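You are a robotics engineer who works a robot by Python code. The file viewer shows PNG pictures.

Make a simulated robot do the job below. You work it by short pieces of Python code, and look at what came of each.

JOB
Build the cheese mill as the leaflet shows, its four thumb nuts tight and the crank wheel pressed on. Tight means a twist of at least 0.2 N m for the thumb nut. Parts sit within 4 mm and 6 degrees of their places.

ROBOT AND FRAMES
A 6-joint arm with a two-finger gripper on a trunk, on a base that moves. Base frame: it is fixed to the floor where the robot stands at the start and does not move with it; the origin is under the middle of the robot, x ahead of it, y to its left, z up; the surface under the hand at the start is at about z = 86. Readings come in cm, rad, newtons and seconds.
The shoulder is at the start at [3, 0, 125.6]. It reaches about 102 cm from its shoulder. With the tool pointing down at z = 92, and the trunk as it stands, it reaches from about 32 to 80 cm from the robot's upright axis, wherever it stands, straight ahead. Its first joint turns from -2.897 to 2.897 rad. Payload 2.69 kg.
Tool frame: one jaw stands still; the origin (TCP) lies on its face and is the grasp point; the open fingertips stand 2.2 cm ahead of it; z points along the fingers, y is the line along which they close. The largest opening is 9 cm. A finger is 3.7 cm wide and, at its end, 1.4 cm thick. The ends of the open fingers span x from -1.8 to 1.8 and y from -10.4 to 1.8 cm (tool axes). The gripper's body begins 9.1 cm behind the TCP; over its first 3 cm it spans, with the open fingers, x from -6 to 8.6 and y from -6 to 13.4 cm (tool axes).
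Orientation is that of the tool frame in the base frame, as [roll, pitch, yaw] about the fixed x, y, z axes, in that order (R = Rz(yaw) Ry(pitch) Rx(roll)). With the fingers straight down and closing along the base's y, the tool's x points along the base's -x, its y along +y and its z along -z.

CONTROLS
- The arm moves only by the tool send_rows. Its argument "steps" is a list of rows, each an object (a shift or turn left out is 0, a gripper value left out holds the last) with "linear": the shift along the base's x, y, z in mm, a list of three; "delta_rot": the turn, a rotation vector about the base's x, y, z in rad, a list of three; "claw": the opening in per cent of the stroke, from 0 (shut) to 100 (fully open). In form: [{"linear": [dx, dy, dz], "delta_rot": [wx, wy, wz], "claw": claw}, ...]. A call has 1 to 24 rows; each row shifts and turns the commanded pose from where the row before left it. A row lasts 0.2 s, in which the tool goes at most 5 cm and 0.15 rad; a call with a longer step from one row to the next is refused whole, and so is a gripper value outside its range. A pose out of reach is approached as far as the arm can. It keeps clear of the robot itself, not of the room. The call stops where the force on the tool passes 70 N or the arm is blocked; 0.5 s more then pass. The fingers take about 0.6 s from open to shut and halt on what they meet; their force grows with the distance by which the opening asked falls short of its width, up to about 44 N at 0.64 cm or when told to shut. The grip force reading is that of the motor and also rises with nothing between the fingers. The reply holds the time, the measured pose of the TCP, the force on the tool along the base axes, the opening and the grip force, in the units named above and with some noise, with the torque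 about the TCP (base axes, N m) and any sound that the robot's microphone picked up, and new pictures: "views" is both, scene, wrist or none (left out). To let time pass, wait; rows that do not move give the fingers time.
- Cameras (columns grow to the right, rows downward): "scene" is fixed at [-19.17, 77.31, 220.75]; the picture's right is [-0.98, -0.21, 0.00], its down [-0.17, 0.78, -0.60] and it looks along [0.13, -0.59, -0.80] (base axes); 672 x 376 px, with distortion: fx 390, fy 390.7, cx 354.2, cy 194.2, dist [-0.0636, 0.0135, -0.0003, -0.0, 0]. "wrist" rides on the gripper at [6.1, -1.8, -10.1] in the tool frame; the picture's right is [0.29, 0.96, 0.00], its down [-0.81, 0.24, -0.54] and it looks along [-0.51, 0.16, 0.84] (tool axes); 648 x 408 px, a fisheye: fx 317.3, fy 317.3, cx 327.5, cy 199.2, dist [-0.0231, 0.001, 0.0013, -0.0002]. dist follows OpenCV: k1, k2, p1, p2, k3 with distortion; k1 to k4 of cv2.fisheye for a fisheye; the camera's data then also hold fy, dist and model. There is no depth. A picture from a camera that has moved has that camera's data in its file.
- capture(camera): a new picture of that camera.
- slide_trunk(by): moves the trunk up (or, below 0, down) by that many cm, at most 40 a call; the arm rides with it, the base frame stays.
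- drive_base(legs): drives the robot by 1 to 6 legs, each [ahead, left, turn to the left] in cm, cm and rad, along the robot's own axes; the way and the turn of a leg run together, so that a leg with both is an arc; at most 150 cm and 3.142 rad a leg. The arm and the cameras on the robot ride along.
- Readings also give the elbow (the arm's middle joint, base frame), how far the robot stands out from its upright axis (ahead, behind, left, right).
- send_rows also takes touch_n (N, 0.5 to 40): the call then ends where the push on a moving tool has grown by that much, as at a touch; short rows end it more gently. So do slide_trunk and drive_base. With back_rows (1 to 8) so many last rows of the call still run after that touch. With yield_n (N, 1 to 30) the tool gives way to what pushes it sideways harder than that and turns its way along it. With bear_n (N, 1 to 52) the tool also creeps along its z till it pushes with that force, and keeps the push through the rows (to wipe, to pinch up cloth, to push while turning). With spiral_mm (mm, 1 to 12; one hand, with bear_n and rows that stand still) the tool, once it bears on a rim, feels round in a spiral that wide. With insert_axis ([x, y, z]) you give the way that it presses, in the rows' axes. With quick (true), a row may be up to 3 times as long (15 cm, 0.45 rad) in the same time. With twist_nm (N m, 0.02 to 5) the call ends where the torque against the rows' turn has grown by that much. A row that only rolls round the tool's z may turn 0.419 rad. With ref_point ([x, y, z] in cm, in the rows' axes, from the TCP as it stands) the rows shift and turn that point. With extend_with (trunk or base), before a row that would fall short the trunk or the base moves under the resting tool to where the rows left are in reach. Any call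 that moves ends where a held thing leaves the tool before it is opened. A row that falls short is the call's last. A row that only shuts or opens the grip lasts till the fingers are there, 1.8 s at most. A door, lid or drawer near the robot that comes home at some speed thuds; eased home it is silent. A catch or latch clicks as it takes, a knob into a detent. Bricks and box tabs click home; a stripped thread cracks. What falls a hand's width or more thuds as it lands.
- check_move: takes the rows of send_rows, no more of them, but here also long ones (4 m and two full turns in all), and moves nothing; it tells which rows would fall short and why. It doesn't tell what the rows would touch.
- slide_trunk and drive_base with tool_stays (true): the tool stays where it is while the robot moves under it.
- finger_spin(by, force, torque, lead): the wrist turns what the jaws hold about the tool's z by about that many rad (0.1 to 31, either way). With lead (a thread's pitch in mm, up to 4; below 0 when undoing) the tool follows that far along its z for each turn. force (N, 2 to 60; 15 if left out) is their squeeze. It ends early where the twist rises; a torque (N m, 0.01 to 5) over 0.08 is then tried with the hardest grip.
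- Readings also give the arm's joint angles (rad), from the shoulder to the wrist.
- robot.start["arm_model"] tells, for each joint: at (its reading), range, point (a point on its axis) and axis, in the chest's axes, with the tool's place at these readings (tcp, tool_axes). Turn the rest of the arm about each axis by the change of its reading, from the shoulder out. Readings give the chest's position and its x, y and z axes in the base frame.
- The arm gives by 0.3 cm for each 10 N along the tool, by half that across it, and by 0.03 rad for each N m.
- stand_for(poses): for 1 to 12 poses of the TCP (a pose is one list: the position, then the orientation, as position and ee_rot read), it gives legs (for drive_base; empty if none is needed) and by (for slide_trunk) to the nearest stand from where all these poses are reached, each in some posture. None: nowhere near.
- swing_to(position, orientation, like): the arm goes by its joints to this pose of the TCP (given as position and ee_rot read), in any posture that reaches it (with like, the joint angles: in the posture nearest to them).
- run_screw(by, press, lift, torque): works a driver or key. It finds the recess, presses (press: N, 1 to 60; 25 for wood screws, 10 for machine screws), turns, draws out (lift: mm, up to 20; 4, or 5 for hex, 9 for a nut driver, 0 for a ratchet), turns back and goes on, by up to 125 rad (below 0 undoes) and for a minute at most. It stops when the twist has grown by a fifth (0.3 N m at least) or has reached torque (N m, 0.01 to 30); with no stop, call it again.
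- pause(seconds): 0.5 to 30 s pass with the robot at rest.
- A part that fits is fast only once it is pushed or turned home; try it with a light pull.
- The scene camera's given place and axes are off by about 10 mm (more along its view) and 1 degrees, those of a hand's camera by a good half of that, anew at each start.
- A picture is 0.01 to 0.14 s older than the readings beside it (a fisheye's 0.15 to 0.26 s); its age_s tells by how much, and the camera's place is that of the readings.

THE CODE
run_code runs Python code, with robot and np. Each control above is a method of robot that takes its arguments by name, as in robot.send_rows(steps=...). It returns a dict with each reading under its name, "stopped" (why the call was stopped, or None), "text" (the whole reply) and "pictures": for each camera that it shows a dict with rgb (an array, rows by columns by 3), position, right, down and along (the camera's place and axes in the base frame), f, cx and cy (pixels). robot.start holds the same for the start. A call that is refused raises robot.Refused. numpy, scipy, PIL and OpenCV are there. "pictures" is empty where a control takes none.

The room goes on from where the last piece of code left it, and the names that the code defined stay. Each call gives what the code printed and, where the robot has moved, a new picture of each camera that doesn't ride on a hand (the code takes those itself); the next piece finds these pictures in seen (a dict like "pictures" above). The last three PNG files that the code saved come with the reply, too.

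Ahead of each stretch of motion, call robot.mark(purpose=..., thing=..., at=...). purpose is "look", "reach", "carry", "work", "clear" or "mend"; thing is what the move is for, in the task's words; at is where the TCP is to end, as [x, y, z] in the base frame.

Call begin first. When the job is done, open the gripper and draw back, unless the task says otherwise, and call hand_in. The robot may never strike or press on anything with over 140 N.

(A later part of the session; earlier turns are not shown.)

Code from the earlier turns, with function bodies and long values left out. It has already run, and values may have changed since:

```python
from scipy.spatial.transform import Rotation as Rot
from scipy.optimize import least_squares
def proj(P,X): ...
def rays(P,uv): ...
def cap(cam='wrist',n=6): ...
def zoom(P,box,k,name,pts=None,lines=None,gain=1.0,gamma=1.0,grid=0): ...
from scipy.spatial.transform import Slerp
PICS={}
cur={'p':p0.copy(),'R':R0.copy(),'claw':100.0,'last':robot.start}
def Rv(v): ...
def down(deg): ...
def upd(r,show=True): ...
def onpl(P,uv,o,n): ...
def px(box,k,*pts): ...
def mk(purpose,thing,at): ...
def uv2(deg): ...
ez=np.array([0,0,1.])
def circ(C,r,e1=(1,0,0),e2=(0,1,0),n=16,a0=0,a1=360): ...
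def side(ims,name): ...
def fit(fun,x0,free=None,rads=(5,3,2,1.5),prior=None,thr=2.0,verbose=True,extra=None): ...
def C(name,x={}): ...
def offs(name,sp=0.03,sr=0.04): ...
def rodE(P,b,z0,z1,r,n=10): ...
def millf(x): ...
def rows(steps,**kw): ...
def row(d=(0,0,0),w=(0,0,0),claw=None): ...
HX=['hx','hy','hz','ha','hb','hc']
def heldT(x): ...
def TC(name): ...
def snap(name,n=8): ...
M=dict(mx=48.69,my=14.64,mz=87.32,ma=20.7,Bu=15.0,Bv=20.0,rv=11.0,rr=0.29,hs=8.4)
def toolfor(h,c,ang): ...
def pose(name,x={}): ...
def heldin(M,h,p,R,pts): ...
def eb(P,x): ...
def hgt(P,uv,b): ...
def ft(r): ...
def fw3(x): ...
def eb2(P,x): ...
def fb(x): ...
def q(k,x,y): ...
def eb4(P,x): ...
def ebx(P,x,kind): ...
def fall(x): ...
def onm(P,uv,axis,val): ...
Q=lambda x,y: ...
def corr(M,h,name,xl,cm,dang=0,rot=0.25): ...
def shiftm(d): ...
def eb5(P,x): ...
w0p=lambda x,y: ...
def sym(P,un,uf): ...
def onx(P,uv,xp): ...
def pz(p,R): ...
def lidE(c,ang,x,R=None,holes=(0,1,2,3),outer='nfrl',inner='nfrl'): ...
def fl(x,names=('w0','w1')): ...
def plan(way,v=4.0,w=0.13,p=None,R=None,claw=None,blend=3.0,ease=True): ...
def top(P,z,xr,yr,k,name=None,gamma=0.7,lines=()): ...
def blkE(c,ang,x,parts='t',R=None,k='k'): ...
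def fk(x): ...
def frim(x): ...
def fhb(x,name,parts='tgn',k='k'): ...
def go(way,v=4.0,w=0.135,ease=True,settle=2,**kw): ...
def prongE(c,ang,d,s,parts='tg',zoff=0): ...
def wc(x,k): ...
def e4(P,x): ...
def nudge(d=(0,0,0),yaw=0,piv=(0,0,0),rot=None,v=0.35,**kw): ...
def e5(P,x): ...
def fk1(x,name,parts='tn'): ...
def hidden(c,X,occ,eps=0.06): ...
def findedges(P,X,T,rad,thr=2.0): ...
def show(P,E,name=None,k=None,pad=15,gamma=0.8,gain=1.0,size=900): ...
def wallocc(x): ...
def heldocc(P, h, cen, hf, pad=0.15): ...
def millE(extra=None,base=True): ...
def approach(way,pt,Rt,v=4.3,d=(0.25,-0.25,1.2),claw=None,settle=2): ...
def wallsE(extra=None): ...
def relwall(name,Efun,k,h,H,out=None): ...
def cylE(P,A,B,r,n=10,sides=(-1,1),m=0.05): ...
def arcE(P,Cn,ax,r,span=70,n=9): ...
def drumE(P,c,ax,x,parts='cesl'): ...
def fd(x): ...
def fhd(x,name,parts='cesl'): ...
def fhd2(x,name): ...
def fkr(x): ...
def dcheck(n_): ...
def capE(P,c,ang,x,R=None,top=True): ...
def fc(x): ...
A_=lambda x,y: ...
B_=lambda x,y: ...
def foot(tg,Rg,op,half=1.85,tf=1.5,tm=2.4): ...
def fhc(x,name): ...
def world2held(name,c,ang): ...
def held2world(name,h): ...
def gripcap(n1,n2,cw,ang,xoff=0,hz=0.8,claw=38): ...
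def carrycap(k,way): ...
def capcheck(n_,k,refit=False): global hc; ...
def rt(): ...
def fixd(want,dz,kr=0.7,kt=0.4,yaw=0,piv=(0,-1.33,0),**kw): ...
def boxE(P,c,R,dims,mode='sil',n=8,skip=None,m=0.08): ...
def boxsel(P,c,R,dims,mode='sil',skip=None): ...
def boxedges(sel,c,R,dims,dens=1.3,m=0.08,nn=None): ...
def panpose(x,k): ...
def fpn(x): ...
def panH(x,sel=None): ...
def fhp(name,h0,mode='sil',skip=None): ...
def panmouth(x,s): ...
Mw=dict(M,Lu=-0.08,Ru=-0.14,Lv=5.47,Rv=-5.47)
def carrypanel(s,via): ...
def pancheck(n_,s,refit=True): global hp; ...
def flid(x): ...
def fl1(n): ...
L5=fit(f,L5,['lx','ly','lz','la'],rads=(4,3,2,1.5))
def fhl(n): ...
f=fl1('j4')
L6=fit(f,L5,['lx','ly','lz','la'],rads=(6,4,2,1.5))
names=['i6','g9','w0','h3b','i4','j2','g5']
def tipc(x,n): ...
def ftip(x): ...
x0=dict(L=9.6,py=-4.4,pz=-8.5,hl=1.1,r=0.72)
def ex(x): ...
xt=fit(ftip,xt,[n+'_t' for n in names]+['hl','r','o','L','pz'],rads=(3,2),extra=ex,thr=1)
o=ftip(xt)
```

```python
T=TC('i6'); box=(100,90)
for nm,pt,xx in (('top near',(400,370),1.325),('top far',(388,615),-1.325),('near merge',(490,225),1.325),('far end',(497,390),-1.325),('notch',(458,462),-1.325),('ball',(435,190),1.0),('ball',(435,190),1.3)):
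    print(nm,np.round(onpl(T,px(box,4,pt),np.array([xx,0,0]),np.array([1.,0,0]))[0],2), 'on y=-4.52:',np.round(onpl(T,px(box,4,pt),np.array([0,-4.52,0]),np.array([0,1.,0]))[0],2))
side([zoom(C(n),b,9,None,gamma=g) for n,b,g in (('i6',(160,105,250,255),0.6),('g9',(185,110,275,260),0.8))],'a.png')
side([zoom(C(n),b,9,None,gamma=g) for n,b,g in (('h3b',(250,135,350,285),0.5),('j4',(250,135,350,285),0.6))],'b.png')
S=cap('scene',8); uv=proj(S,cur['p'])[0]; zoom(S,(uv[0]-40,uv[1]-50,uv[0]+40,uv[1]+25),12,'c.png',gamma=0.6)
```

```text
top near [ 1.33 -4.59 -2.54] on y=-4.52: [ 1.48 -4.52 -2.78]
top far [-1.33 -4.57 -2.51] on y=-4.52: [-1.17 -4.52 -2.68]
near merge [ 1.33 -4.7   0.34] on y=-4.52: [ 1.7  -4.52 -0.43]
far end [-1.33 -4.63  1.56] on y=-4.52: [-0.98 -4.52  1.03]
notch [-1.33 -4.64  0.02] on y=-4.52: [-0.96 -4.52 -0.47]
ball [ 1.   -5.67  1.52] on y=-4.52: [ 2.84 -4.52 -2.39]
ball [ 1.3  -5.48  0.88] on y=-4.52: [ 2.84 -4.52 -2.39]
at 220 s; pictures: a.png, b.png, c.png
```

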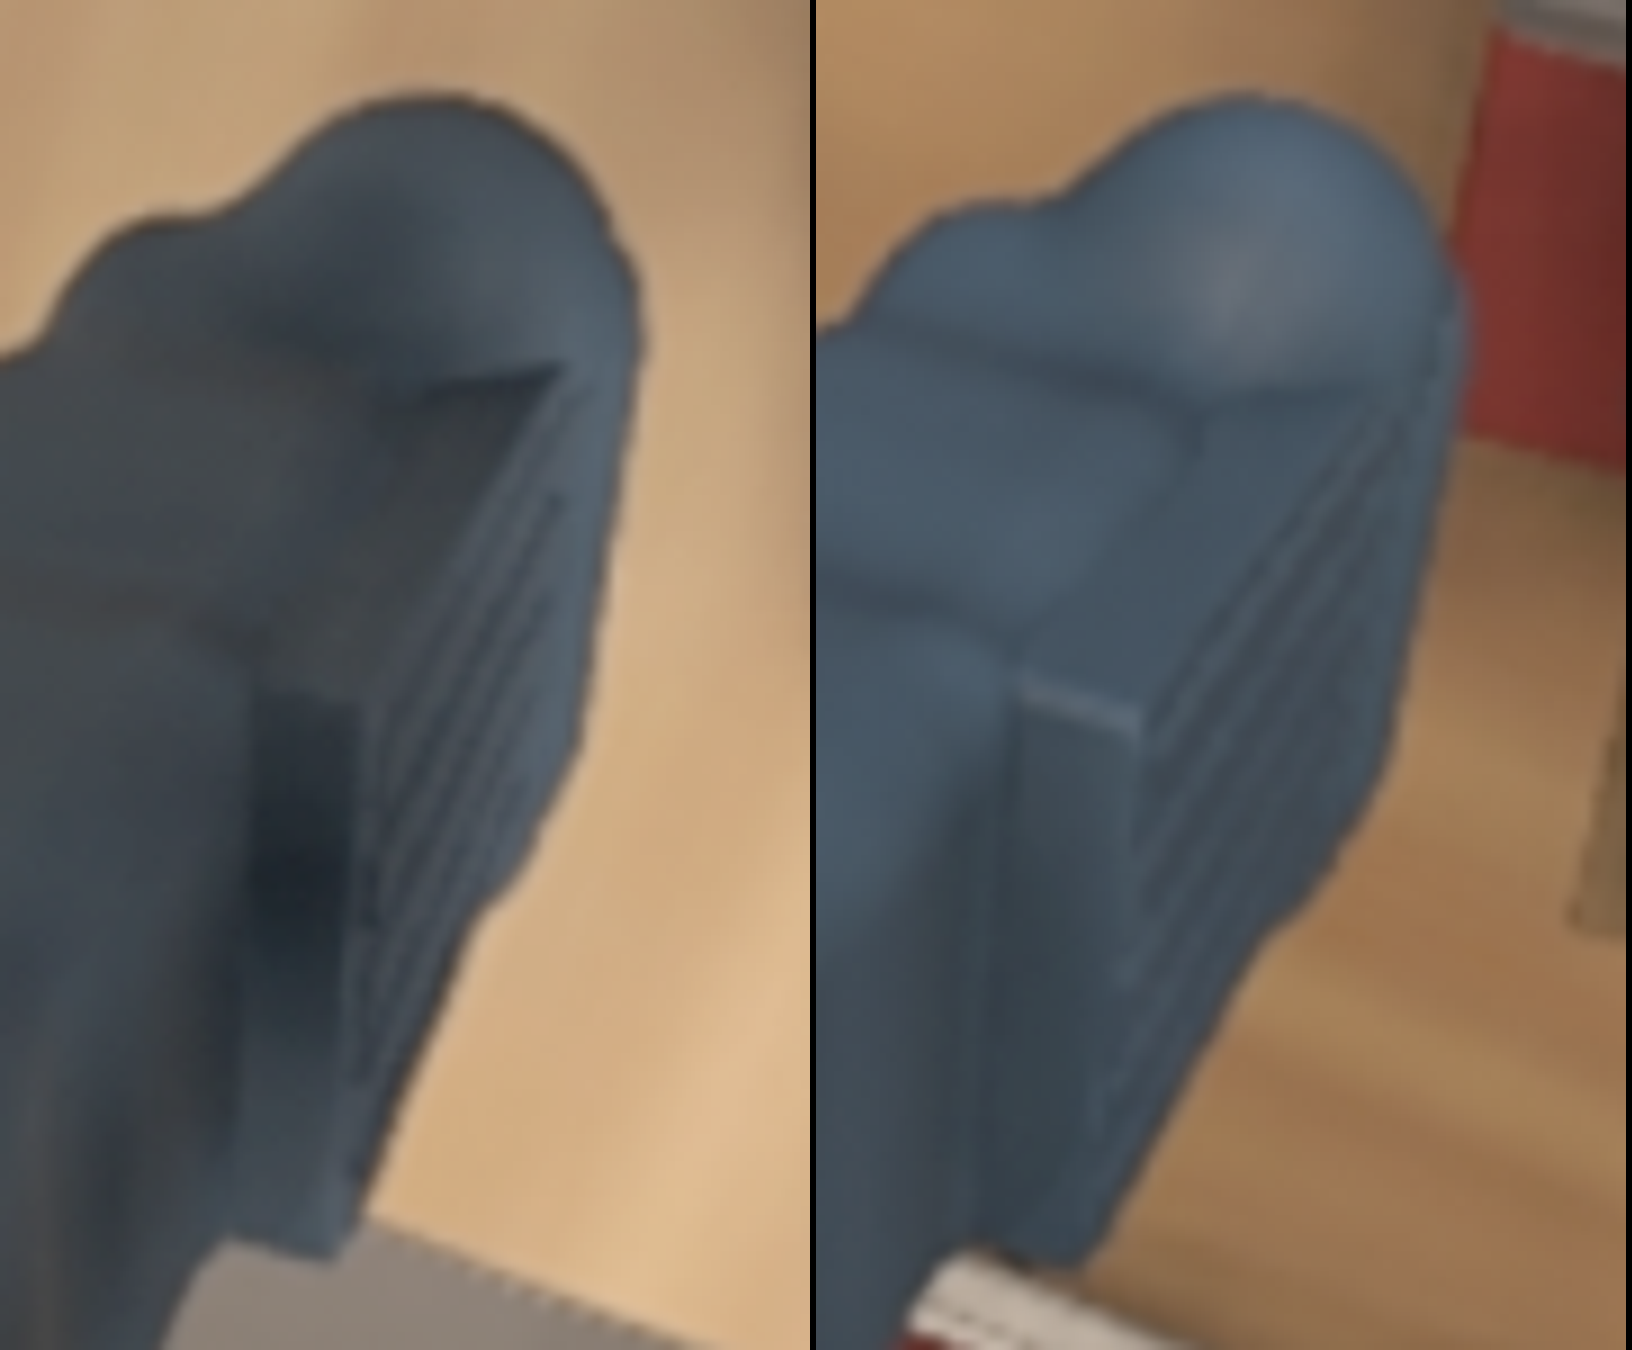

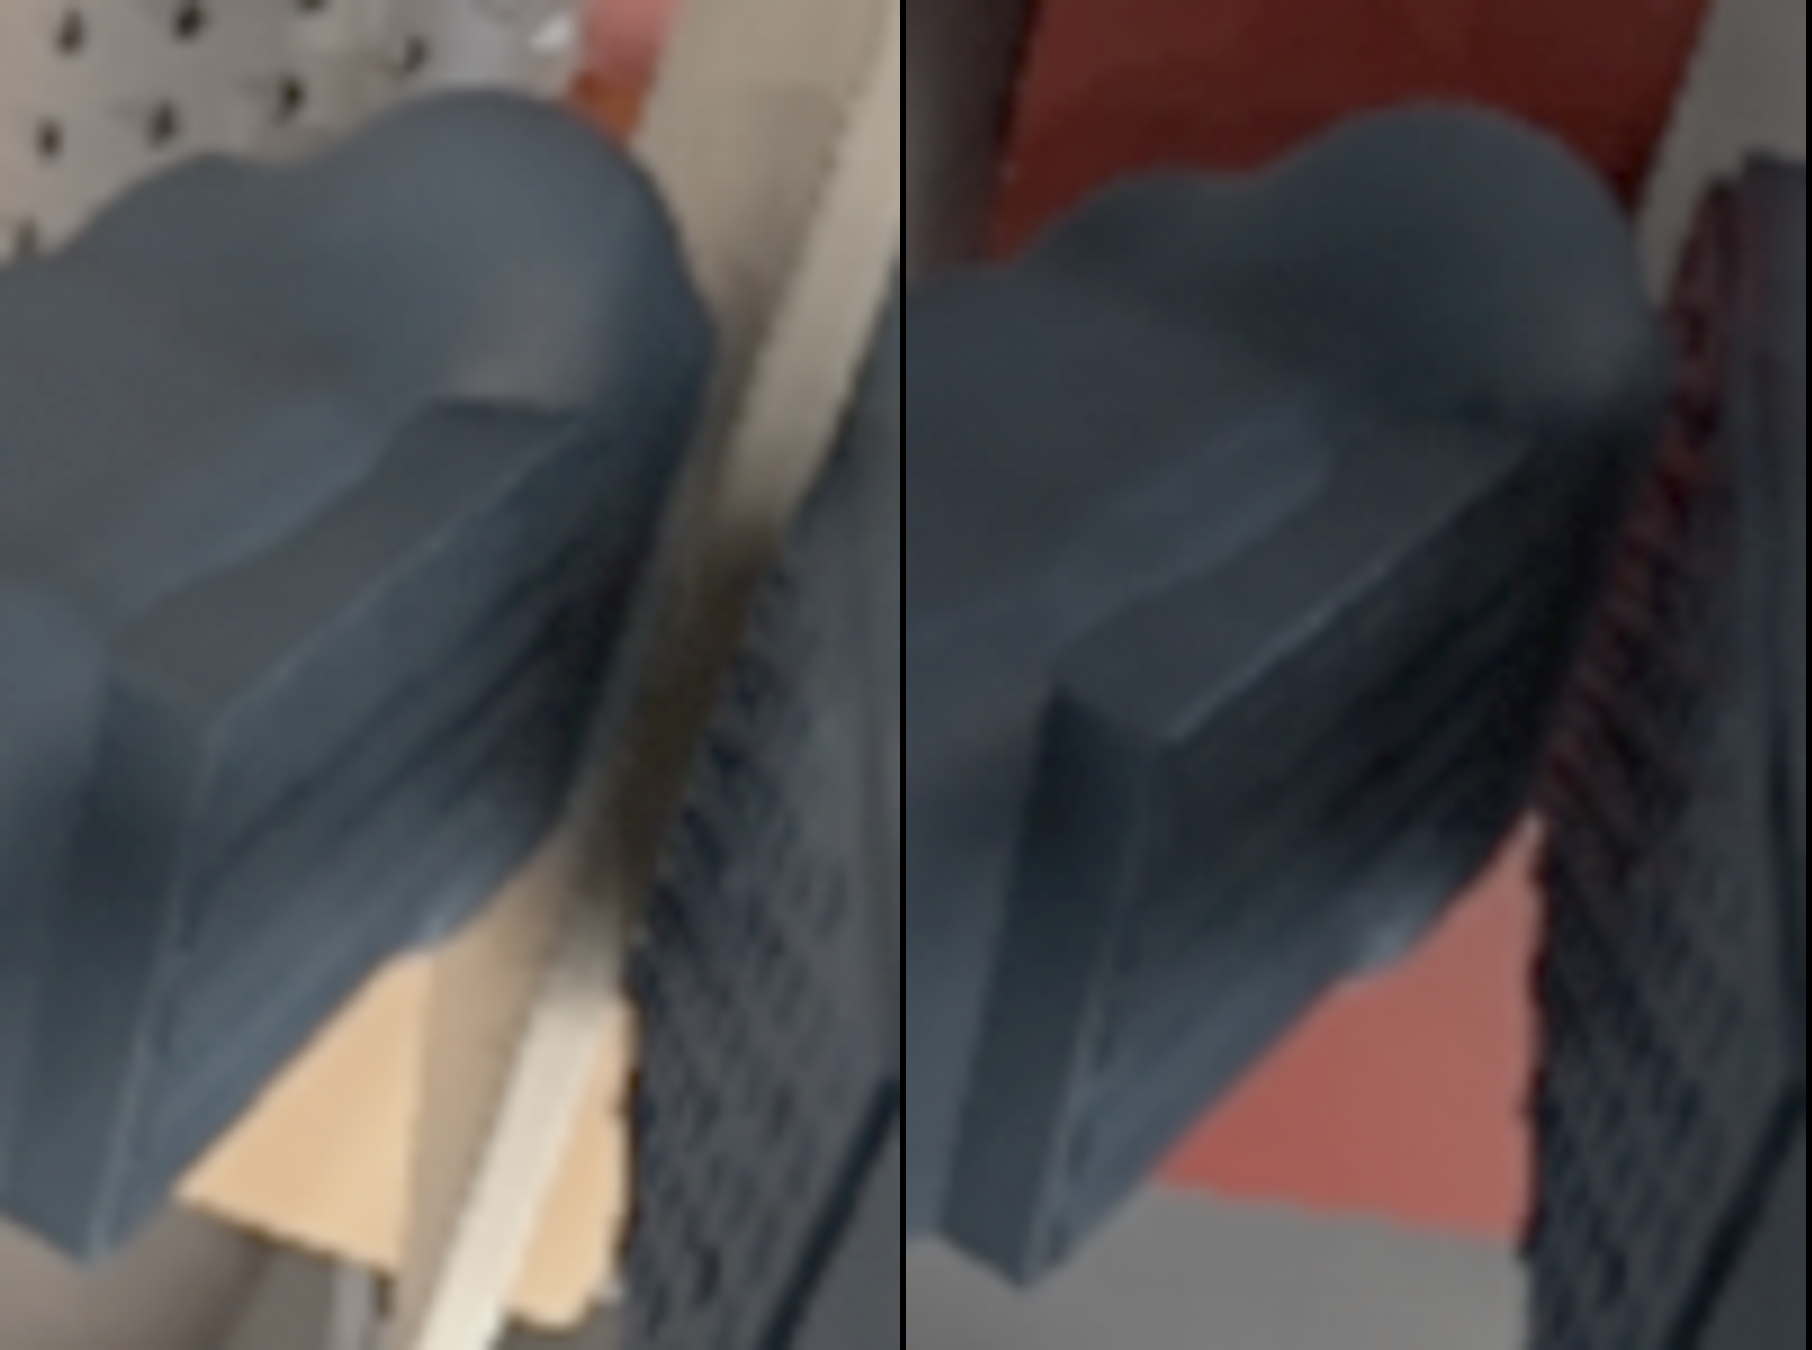

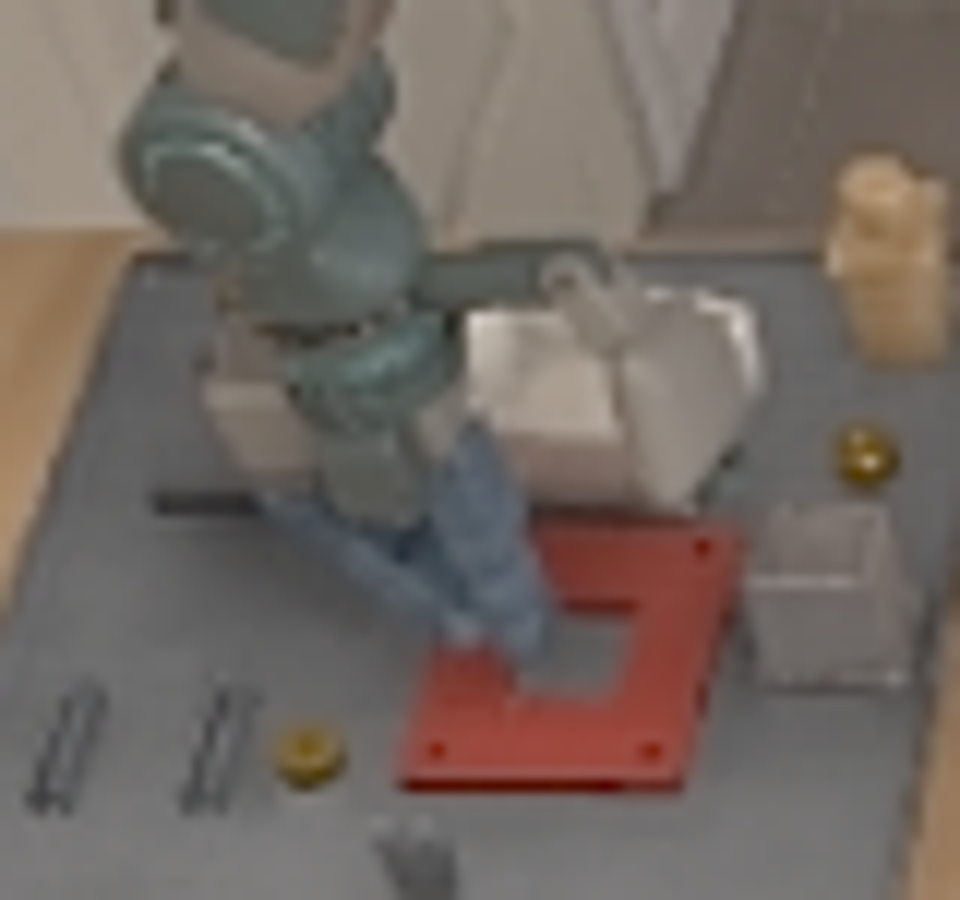

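```python
X1=np.array([1.,0,0])
for n,box,off,pts in (('i6',(160,105),0,[(360,705),(338,1255),(638,280),(580,745)]),('g9',(185,110),816,[(1140,722),(1088,1262),(1464,280),(1392,762)]),('h3b',(250,135),0,[(212,718),(95,1272),(715,330),(562,822)]),('j4',(250,135),906,[(1172,740),(1028,1290),(1668,345),(1530,815)])):
    T=TC(n); print(n,PICS[n]['gw'])
    for a,b in ((0,1),(2,3)):
        ra=rays(T,px(box,9,(pts[a][0]-off,pts[a][1])))[0]; rb=rays(T,px(box,9,(pts[b][0]-off,pts[b][1])))[0]; c=T['position']
        so=least_squares(lambda v:np.r_[np.cross(np.array([v[0],v[1],v[2]])-c,ra),np.cross(np.array([-v[0],v[1],v[2]])-c,rb)],[1.3,-3,0])
        print('   ',so.x,np.abs(so.fun).max().round(3),' with half-width 1.33:',[np.round(c+r_*(s*1.33-c[0])/r_[0],2)[1:] for r_,s in ((ra,1),(rb,-1))])
```

```text
i6 4.52
    [ 1.312 -4.562 -2.559] 0.021  with half-width 1.33: [array([-4.58, -2.59]), array([-4.54, -2.53])]
    [ 1.314 -4.652  1.519] 0.033  with half-width 1.33: [array([-4.68,  1.48]), array([-4.62,  1.55])]
g9 3.4
    [ 1.295 -3.842 -2.615] 0.01  with half-width 1.33: [array([-3.84, -2.67]), array([-3.84, -2.58])]
    [ 1.365 -3.469  1.55 ] 0.056  with half-width 1.33: [array([-3.54,  1.62]), array([-3.4 ,  1.51])]
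h3b 0.39
    [ 1.347 -2.036 -3.257] 0.018  with half-width 1.33: [array([-2.06, -3.23]), array([-2.01, -3.27])]
    [ 1.389 -0.316  0.386] 0.029  with half-width 1.33: [array([-0.33,  0.51]), array([-0.3,  0.3])]
j4 0.0
    [ 1.354 -1.885 -3.311] 0.011  with half-width 1.33: [array([-1.87, -3.28]), array([-1.9 , -3.33])]
    [ 1.327 -0.05   0.485] 0.055  with half-width 1.33: [array([-0.11,  0.49]), array([0.01, 0.48])]
at 220 s; pictures: none, as the robot has not moved
```

```python
lc=np.array([L6['lx'],L6['ly'],L6['lz']]); lu,lv=uv2(L6['la'])
Rl=down(L6['la']+90)@Rv(np.radians([-10.5,0,0]))
tgl=lc+lu*2.15-Rl@[0,-0.2,1.62]; print(tgl)
mk('mend','lid',tgl)
p=cur['p']; dw=Rot.from_matrix(Rl@cur['R'].T).as_rotvec(); d=tgl+ez*0.95-p
r=rows([row(d*[0.5,0.5,0],dw*0.5,claw=45),row(d*[0.4,0.4,0.3],dw*0.4),row(d*[0.1,0.1,0.7],dw*0.1),row(),row()])
P=snap('j5'); f=fl1('j5'); L5=fit(f,L6,['lx','ly','lz','la'],rads=(4,3,2,1.5)); show(*f(L5)[0],'a.png',size=900)
p,R=pose('j5'); c=np.array([L5['lx'],L5['ly'],L5['lz']]); e=R.T@(c+lu*2.15-p); print('hole edge in tool',e,'outer',R.T@(c+lu*5.5-p),'gap at depth',e[1]+(e[2]-1.62)*np.tan(np.radians(10.5)))
```

```text
[ 64.303 -32.624  88.696]
t 221.4 p [64.17, -32.8, 89.75] rot [2.956, -0.003, -1.376] F [0.2, -0.2, -0.1] T [0.0, -0.02, -0.01] w 4.0 ff 0.2 stop None
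    mean force: [-0.58, -0.11, 0.32] | joints allow a turn about the tool's z of: [4.712, -1.222]
    tool [ 64.22  -32.694  89.67 ]
lx=62.113(0.00) ly=-33.170(0.00) lz=87.098(0.01) la=11.312(0.04) | n [117] med 0.17
hole edge in tool [ 0.053 -0.466  2.53 ] outer [ 0.053 -3.758  1.911] gap at depth -0.2973699817398139
at 221 s; pictures: scene, a.png
```

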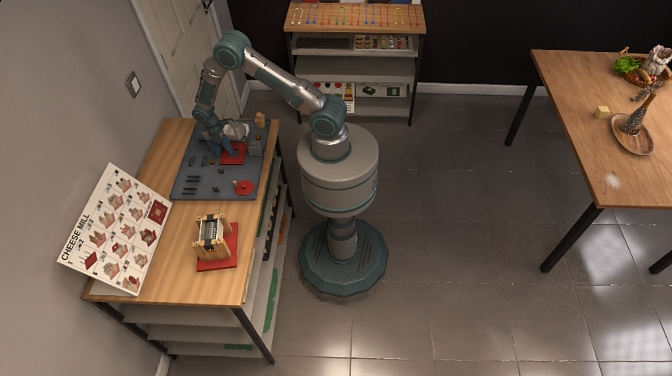

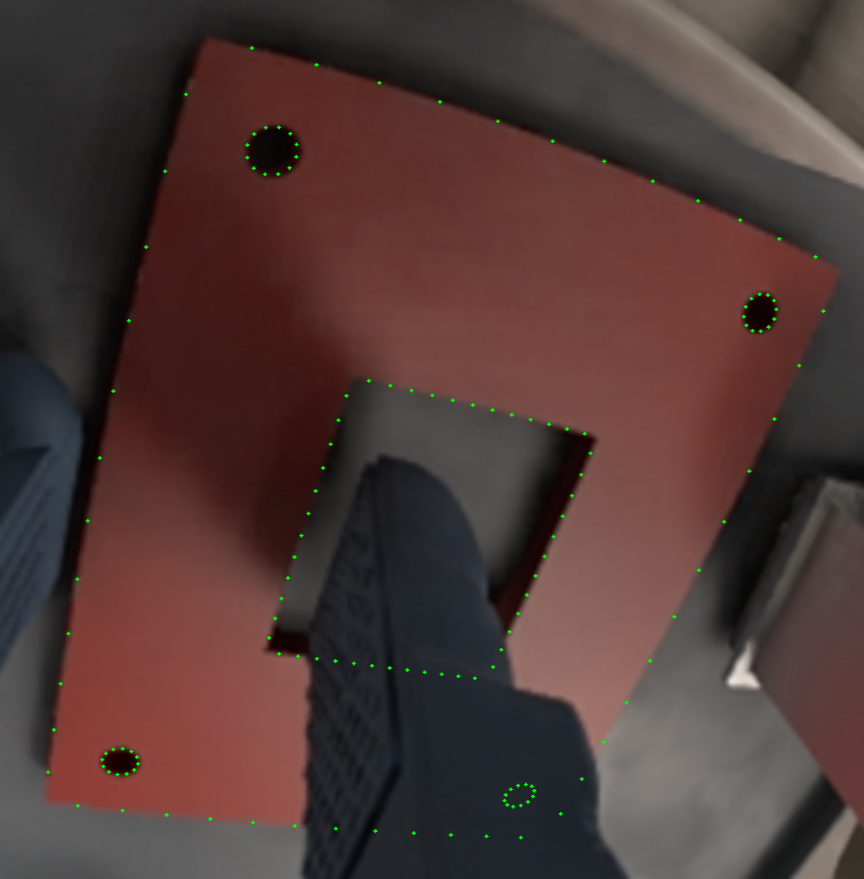

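```python
p0=cur['p'].copy()
r=rows([row(-ez*0.4+lu*0.07),row(-ez*0.3+lu*0.05)]+[row(-ez*0.15)]*7,touch_n=3)
print('went',cur['p']-p0)
P=snap('j6'); f=fl1('j6'); L5=fit(f,L5,['lx','ly','lz','la'],rads=(4,3,2,1.5)); zoom(P,(180,0,560,330),3,'a.png',gamma=0.6)
p,R=pose('j6'); c=np.array([L5['lx'],L5['ly'],L5['lz']]); print('hole edge in tool',R.T@(c+lu*2.15-p),'outer',R.T@(c+lu*5.5-p),'tcp above lid top',p[2]-c[2])
```

```text
t 222.6 p [64.24, -32.69, 89.07] rot [2.958, -0.003, -1.376] F [-0.2, 0.1, 0.8] T [-0.02, -0.04, 0.0] w 4.0 ff 0.0 stop stopped in row 4: the force on the tool changed by as much as was asked; the commanded pose now lies on the row's line, as far along as the tool got
    joints allow a turn about the tool's z of: [4.712, -1.222] | stopped in row 4: the force on the tool changed by as much as was asked; the commanded pose now lies on the row's line, as far along as the tool got
    tool [ 64.26  -32.659  88.953]
went [ 0.041  0.035 -0.718]
lx=62.073(0.00) ly=-33.161(0.00) lz=87.013(0.01) la=11.217(0.04) | n [114] med 0.14
hole edge in tool [ 0.064 -0.264  1.924] outer [ 0.063 -3.558  1.31 ] tcp above lid top 1.9394464193417065
at 223 s; pictures: scene, a.png
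```

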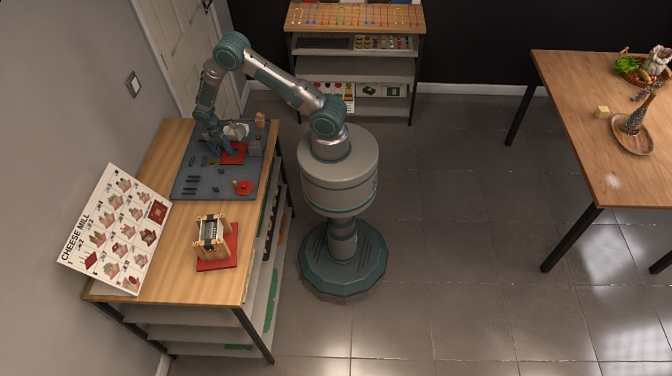

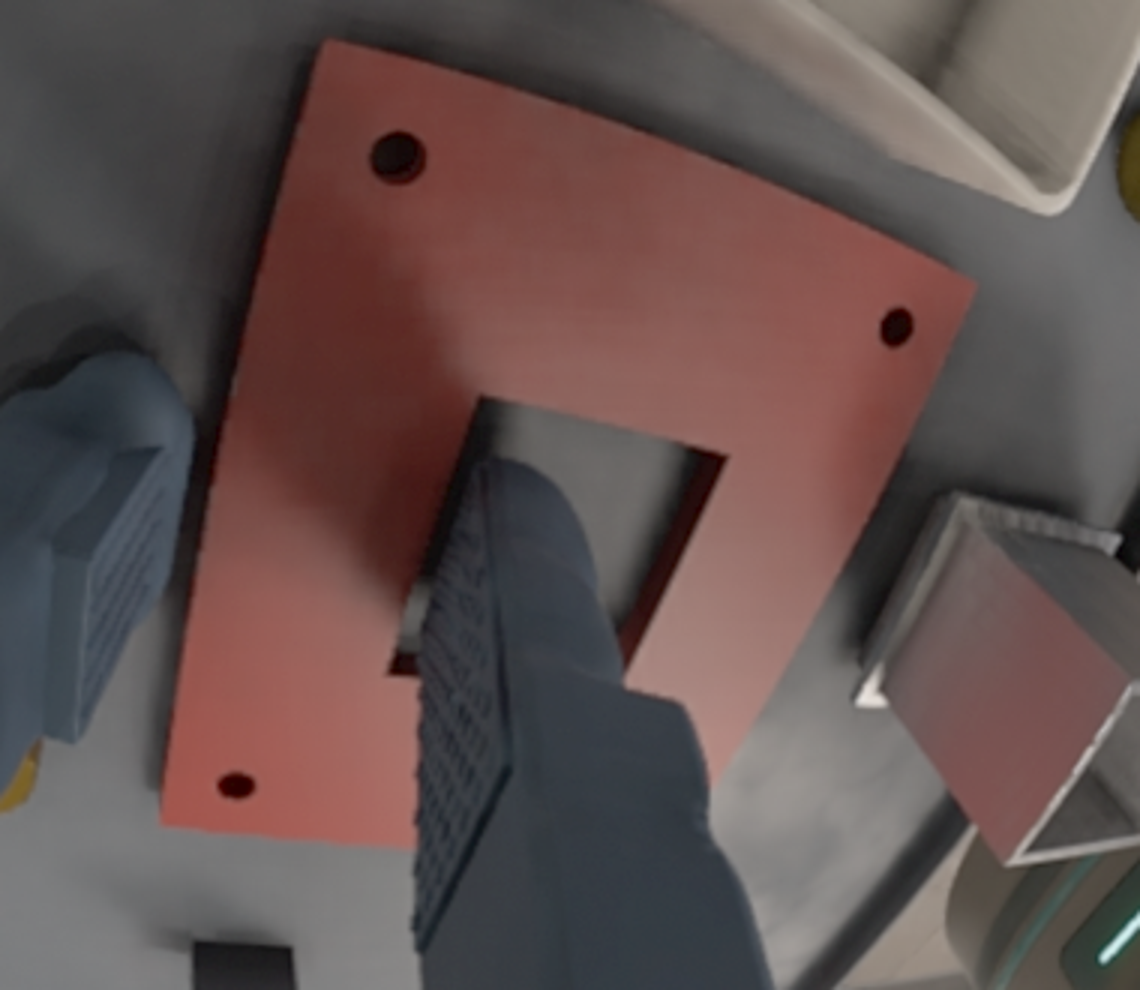

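```python
p,R=cur['p'],cur['R']; Rn=down(L5['la']+90)@Rv(np.radians([-7.5,0,0]))
piv=np.array([0,-5.0,0.64]); pn=p+R@piv-Rn@piv
c=np.array([L5['lx'],L5['ly'],L5['lz']]); e=Rn.T@(c+lu*2.15-pn); print(e)
dw=Rot.from_matrix(Rn@R.T).as_rotvec(); d=pn-p+lu*(-e[1]-0.07)
r=rows([row(d*0.6+ez*0.04,dw*0.6),row(d*0.4,dw*0.4,claw=39.5),row(-ez*0.3),row(),row(claw=34),row(),row(),row()])
P=snap('j7'); h=world2held('j7',c,L5['la']+90); h7=fit(fhl('j7'),h,HX,rads=(6,4,2,1.5)); t,Rh=heldT(h7); print('edges',t+Rh@[0,-2.15,0],t+Rh@[0,-5.5,0])
zoom(P,(180,0,560,330),3,'a.png',gamma=0.6)
```

```text
[ 0.058 -0.202  1.669]
t 224.6 p [64.46, -32.68, 88.77] rot [3.017, 0.0, -1.377] F [-0.8, 1.5, 4.0] T [0.01, -0.02, 0.0] w 3.23 ff 12.8 stop None
    mean force: [-0.94, 0.43, 3.23] | joints allow a turn about the tool's z of: [4.712, -1.222]
    tool [ 64.41  -32.632  88.716]
hx=0.138(0.00) hy=2.172(0.00) hz=1.893(0.01) ha=7.360(0.12) hb=0.052(0.12) hc=-0.077(0.05) | n [109] med 0.17
edges [0.135 0.04  1.617] [ 0.13  -3.282  1.188]
at 225 s; pictures: scene, a.png
```

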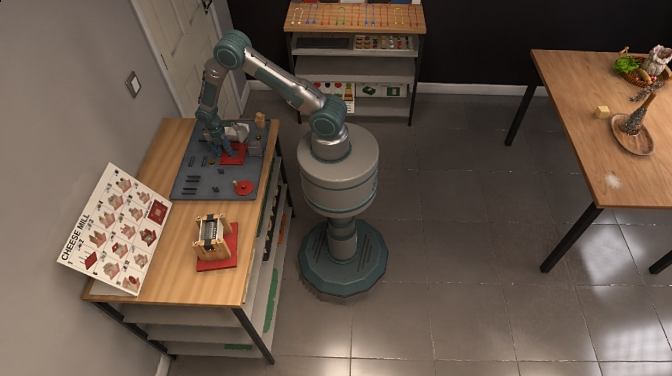

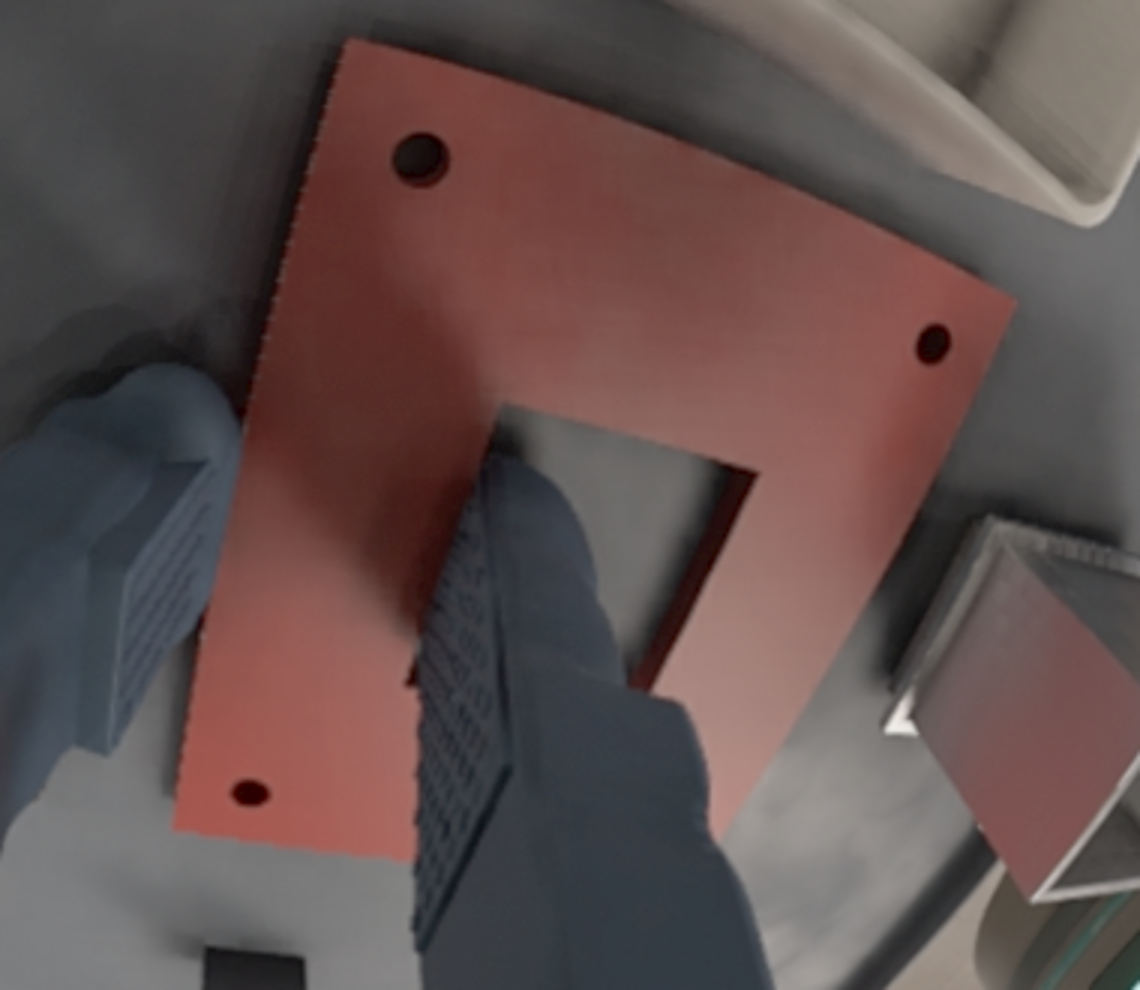

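```python
r=rows([row(ez*0.15),row(ez*0.15),row(ez*0.15),row(ez*0.15),row(),row(),row()])
P=snap('j8'); h8=fit(fhl('j8'),h7,HX,rads=(6,4,2,1.5)); t,Rh=heldT(h8); print('edges',t+Rh@[0,-2.15,0],t+Rh@[0,-5.5,0],t+Rh@[0,5.5,0])
show(*fhl('j8')(h8)[0],'a.png',size=900)
```

```text
t 226.1 p [64.36, -32.69, 89.14] rot [3.018, 0.001, -1.376] F [-0.5, -0.2, -2.8] T [0.02, -0.05, -0.01] w 3.23 ff 13.0 stop None
    mean force: [-0.26, -0.07, -2.65] | joints allow a turn about the tool's z of: [4.712, -1.222]
    tool [ 64.343 -32.645  89.12 ]
hx=0.137(0.00) hy=2.168(0.00) hz=1.889(0.01) ha=7.282(0.12) hb=-0.015(0.12) hc=-0.058(0.04) | n [111] med 0.17
edges [0.135 0.036 1.617] [ 0.132 -3.287  1.192] [0.143 7.624 2.586]
at 226 s; pictures: scene, a.png
```

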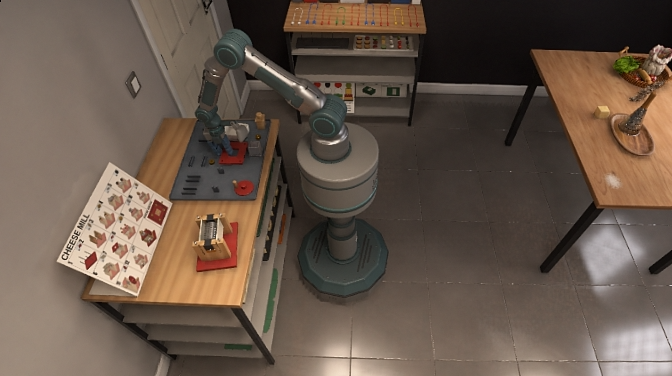

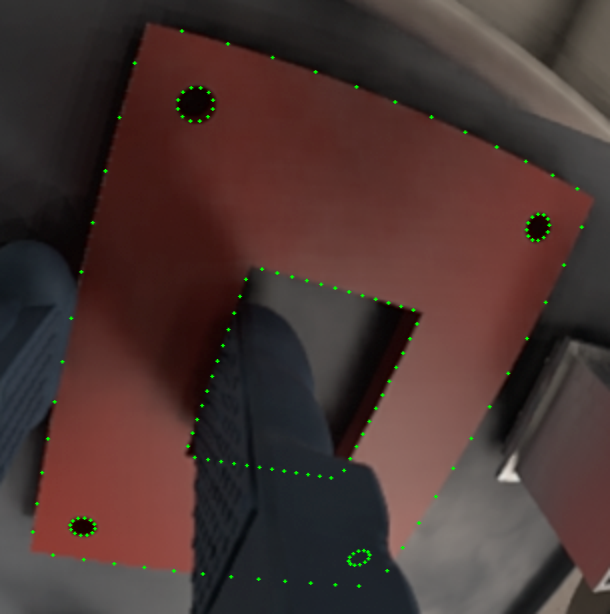

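```python
r=robot.pause(seconds=1.5); upd(r)
P=snap('j9'); h9=fit(fhl('j9'),h8,HX,rads=(3,2,1.5)); t,Rh=heldT(h9); print('edges',t+Rh@[0,-2.15,0],t+Rh@[0,-5.5,0],t+Rh@[0,5.5,0])
print('lid top z',(pose('j9')[0]+pose('j9')[1]@t))
```

```text
t 227.6 p [64.36, -32.68, 89.13] rot [3.018, 0.001, -1.376] F [-0.9, -0.4, -3.3] T [0.02, -0.06, 0.02] w 3.23 ff 13.5 stop None
    mean force: [-0.02, 0.22, -2.61]
hx=0.138(0.00) hy=2.167(0.00) hz=1.889(0.01) ha=7.286(0.12) hb=-0.036(0.12) hc=-0.053(0.04) | n [111] med 0.16
edges [0.136 0.035 1.617] [ 0.133 -3.288  1.192] [0.142 7.623 2.587]
lid top z [ 62.028 -33.23   87.511]
at 228 s; pictures: scene
```

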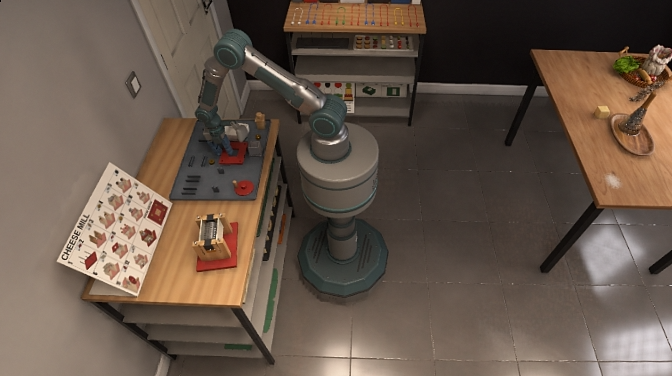

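```python
RK=[(-1,-1),(1,-1),(-1,1),(1,1)]
def rodpos(x,s,t): return millf(x)(x['cu']+s*x['ru']-t*x['rvv']*np.radians(x['ra']),x['cv']+t*x['rvv']+s*x['ru']*np.radians(x['ra']),0)
vis={'i6':[0,1,3],'h7':[0,1,2],'g9':[0,1,2,3],'i5':[0,1,3],'h6':[0,1,2],'g7b':[0,1,2,3]}
def frod(x):
    out=[]
    for n in vis:
        P=C(n,x); E=[]
        for k in 'LR':
            for s in (-1,1): E+=prongE(*wc(x,k),x,s,'eo')
        for i in vis[n]:
            b=rodpos(x,*RK[i]); d=b+ez*12.5-P['position']
            if np.hypot(d[0],d[1])/-d[2]>0.22: E+=rodE(P,b,b[2]+12.0,b[2]+12.8,x['rr'],4)
            a=d*[1,1,0]; a/=np.linalg.norm(a)
            E.append(circ(b+ez*x['tz'],x['rr'],a,np.cross(ez,a),7,-70,70))
        P['occ']=None; out.append((P,E))
    return out
pr={}
for n in vis: pr.update(offs(n,0.06,0.08))
x0=dict(Mw,cu=-0.1,cv=0,ru=4.2,rvv=5.49,ra=0,tz=12.95,rr=0.29,**{k:0 for k in pr})
xr=fit(frod,x0,list(pr),prior=pr,rads=(4,2.5),verbose=False)
xr=fit(frod,xr,list(pr)+['cu','cv','ru','rvv','ra','tz','rr','Lu','Lv','La','Ru','Rv','Ra','WT'],prior=pr,rads=(3,2,1.5),verbose=False)
print({k:round(xr[k],3) for k in ['cu','cv','ru','rvv','ra','tz','rr','Lu','Lv','La','Ru','Rv','Ra','WT']})
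for n in vis: print(n,np.round([xr[n+'_'+k] for k in 'xyzabc'],2))
o=frod(xr); side([show(*o[0],size=900),show(*o[1],size=900)],'a.png'); side([show(*o[2],size=900),show(*o[3],size=900)],'b.png')
```

```text
{'cu': -0.011, 'cv': 0.095, 'ru': 4.17, 'rvv': 5.484, 'ra': 0.162, 'tz': 13.152, 'rr': 0.25, 'Lu': 0.03, 'Lv': 5.523, 'La': -0.043, 'Ru': -0.064, 'Rv': -5.416, 'Ra': 0.224, 'WT': 11.689}
i6 [-0.05 -0.03 -0.1  -0.02  0.03  0.07]
h7 [ 0.09 -0.05  0.02 -0.05 -0.07 -0.02]
g9 [-0.11  0.05 -0.05  0.03  0.03  0.05]
i5 [ 0.12 -0.07  0.17 -0.1   0.05 -0.09]
h6 [ 0.03  0.04 -0.02 -0.01 -0.03 -0.02]
g7b [-0.08  0.06 -0.03  0.05  0.04  0.03]
at 228 s; pictures: a.png, b.png
```

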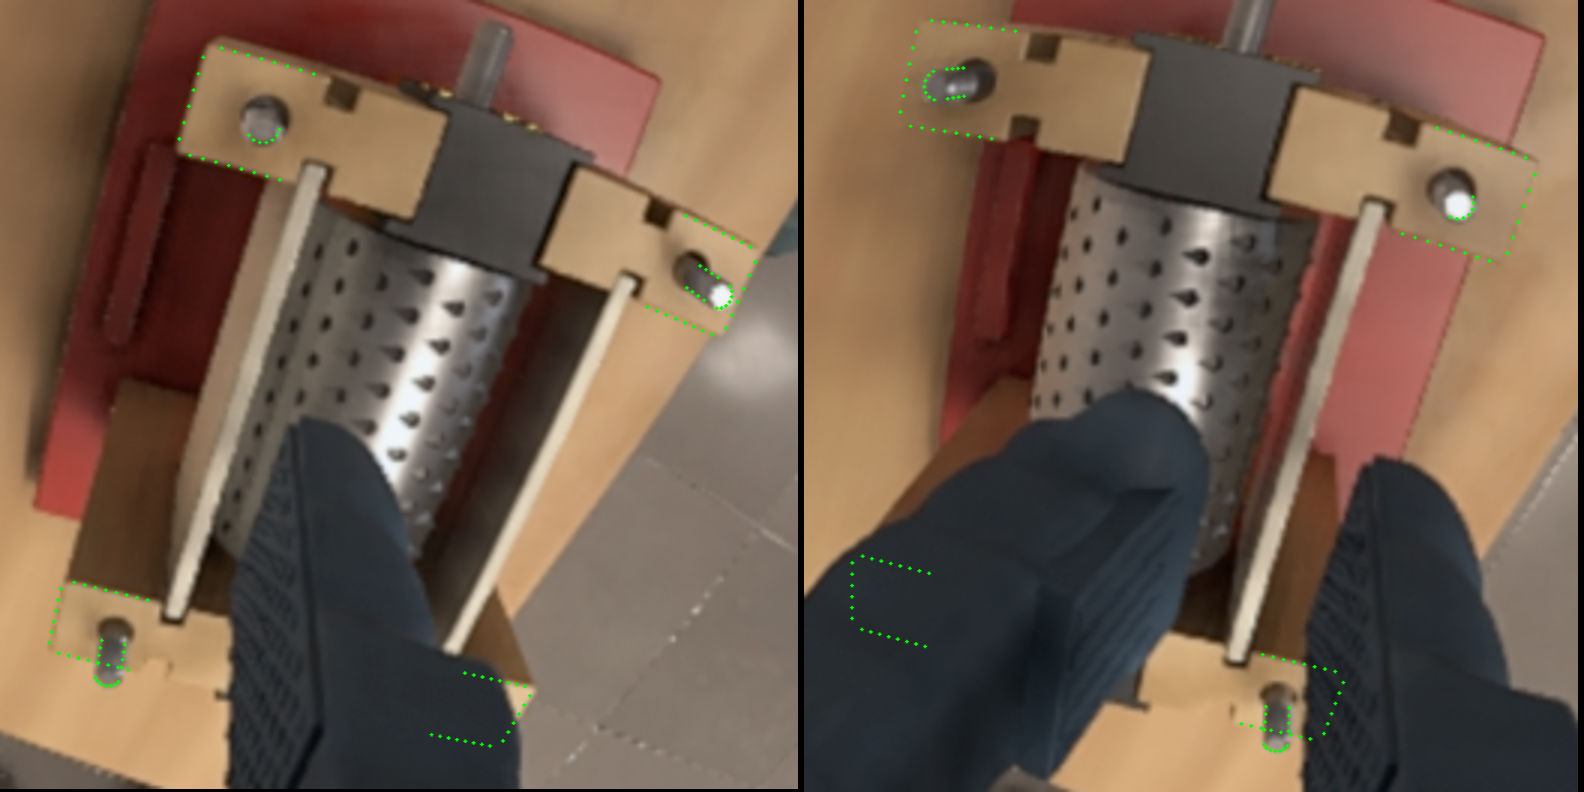

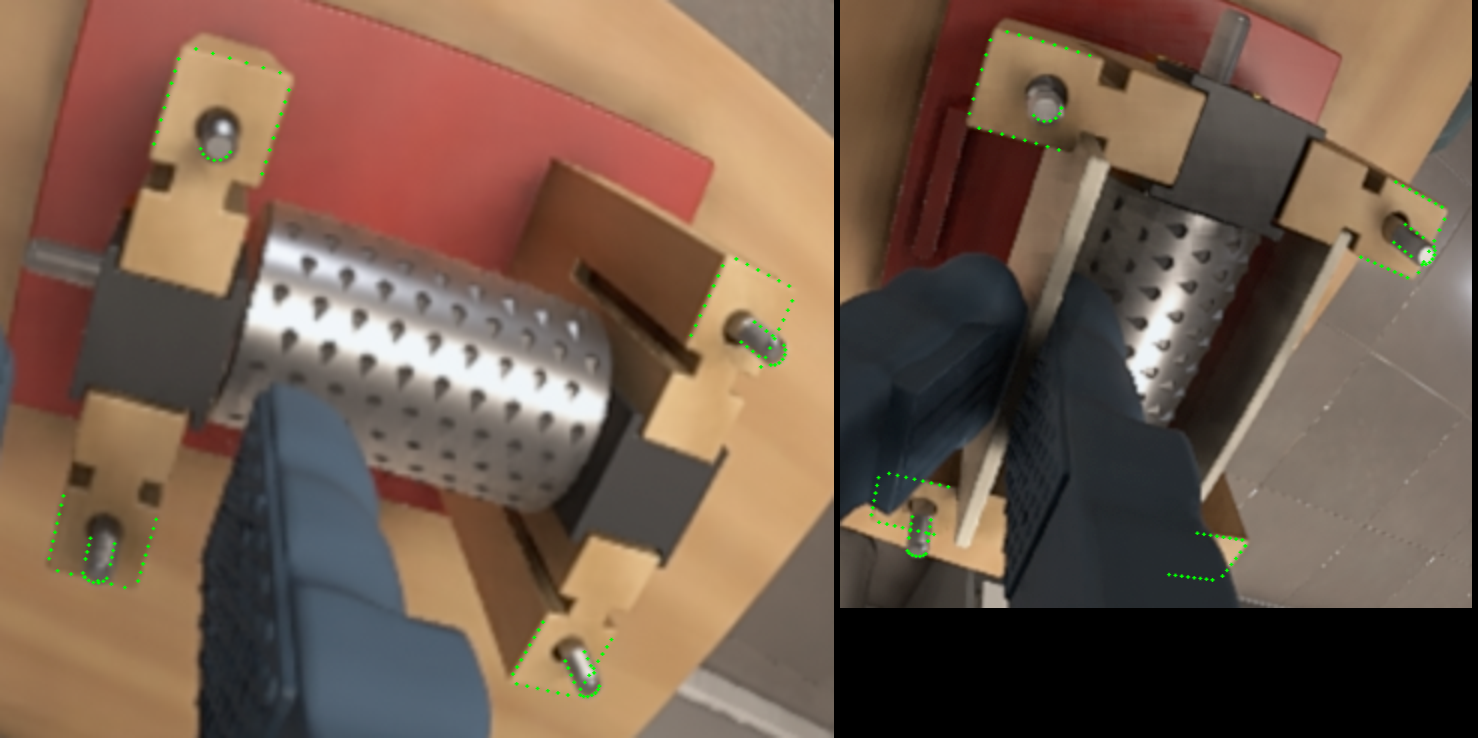

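```python
from scipy.ndimage import gaussian_filter1d
def flow(way,n=24,sm=2.0,ramp=0.25,wl=25.0):
    "smooth rows along a rounded polyline; eased at both ends"
    P=[cur['p'].copy()];Rs=[cur['R']];Cc=[cur['claw']]
    for q_ in way:
        q_=list(q_)+[None]*(3-len(q_)); P.append(P[-1] if q_[0] is None else np.array(q_[0],float)); Rs.append(Rs[-1] if q_[1] is None else q_[1]); Cc.append(Cc[-1] if q_[2] is None else q_[2])
    P=np.array(P); S=[0]
    for i in range(1,len(P)): S.append(S[-1]+max(np.linalg.norm(P[i]-P[i-1]),wl*np.linalg.norm(Rot.from_matrix(Rs[i]@Rs[i-1].T).as_rotvec()),1e-3))
    S=np.array(S); N=600; s=np.linspace(0,S[-1],N); Q=np.c_[[np.interp(s,S,P[:,k]) for k in range(3)]].T
    sg=sm/S[-1]*N; m=min(int(4*sg)+1,N-1); Qp=np.r_[2*Q[0]-Q[m:0:-1],Q,2*Q[-1]-Q[-2:-m-2:-1]]; Q=gaussian_filter1d(Qp,sg,axis=0)[m:-m]; Q[0]=P[0]; Q[-1]=P[-1]
    t=(np.arange(n)+0.5)/n; r0,r1=(ramp,ramp) if np.isscalar(ramp) else ramp
    w=np.sin(np.minimum(t/r0,1)*np.pi/2)*np.sin(np.minimum((1-t)/r1,1)*np.pi/2)**1.5; ts=np.clip(np.r_[0,np.cumsum(w)]/w.sum()*S[-1],0,S[-1])
    pp=np.c_[[np.interp(ts,s,Q[:,k]) for k in range(3)]].T; rr=Slerp(S,Rot.from_matrix(np.array(Rs)))(ts); cc=np.interp(ts,S,Cc); out=[]
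    for i in range(1,n+1):
        out.append(row(pp[i]-pp[i-1],(rr[i]*rr[i-1].inv()).as_rotvec(),cc[i] if abs(cc[i]-cc[i-1])>1e-6 else None))
    print('flow max step',round(max(np.linalg.norm(r['linear']) for r in out)/10,2),'max turn',round(max(np.linalg.norm(r['delta_rot']) for r in out),3))
    return out,pp
hl=h9
Mr={k:xr[k] for k in list(Mw)+['cu','cv','ru','rvv','ra','tz','rr']}; Mr.update(cu=-0.04,cv=0.08,ru=4.19,rvv=5.49)
ct=millf(Mr)(Mr['cu'],Mr['cv'],13.15+0.6+0.45); pt,Rt=toolfor(hl,ct,M['ma']+0.16+90); print(pt)
p=cur['p']
st,pp=flow([(p+[0,0,5.5],None),(p+[-2,8,12.5],None),(pt+[3,-13,2.2],Rt),(pt+[0.3,-1.5,1.6],Rt),(pt+ez*1.0,Rt)],24,ramp=(0.3,0.3)); print(np.round(pp[::2],1))
print(robot.check_move(steps=st)['text'])
mk('carry','lid',pt-ez*1.9)
r=rows(st)
if not r['stopped']:
    d=pt-cur['p']; r=rows([row(d*0.4),row(d*0.35),row(d*0.25),row(),row()])
P=snap('k1'); hl=fit(fhl('k1'),hl,HX,rads=(4,2,1.5)); show(*fhl('k1')(hl)[0],'a.png',size=1100); print(cur['p']-pt)
```

```text
[ 50.842  15.552 103.299]
flow max step 3.22 max turn 0.018
[[ 64.4 -32.7  89.1]
 [ 64.4 -32.7  90.5]
 [ 64.2 -32.2  94.2]
 [ 63.4 -28.6  98.2]
 [ 62.  -23.6 101.6]
 [ 60.1 -17.6 102.6]
 [ 58.2 -11.5 103.5]
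 [ 56.3  -5.4 104.4]
 [ 54.4   0.7 105.2]
 [ 52.8   6.8 105.3]
 [ 51.6  12.  105. ]
 [ 51.   14.9 104.5]
 [ 50.8  15.6 104.3]]
every row is in reach
t 233.4 p [50.71, 15.52, 104.18] rot [3.008, 0.002, -1.208] F [0.0, 0.2, -2.2] T [-0.01, -0.02, -0.01] w 3.23 ff 12.3 stop None
    joints allow a turn about the tool's z of: [4.014, -1.92]
    tool [ 50.797  15.561 104.17 ]
t 234.7 p [51.04, 15.59, 103.3] rot [3.008, 0.002, -1.208] F [0.2, 0.6, -2.7] T [0.04, -0.07, -0.01] w 3.23 ff 12.8 stop None
    mean force: [-0.48, -0.27, -2.76] | joints allow a turn about the tool's z of: [4.014, -1.92]
    tool [ 50.969  15.608 103.282]
hx=0.134(0.00) hy=2.184(0.00) hz=2.028(0.01) ha=8.776(0.12) hb=-0.265(0.12) hc=0.152(0.05) | n [105] med 0.14
[ 0.127  0.056 -0.017]
at 235 s; pictures: scene, a.png
```

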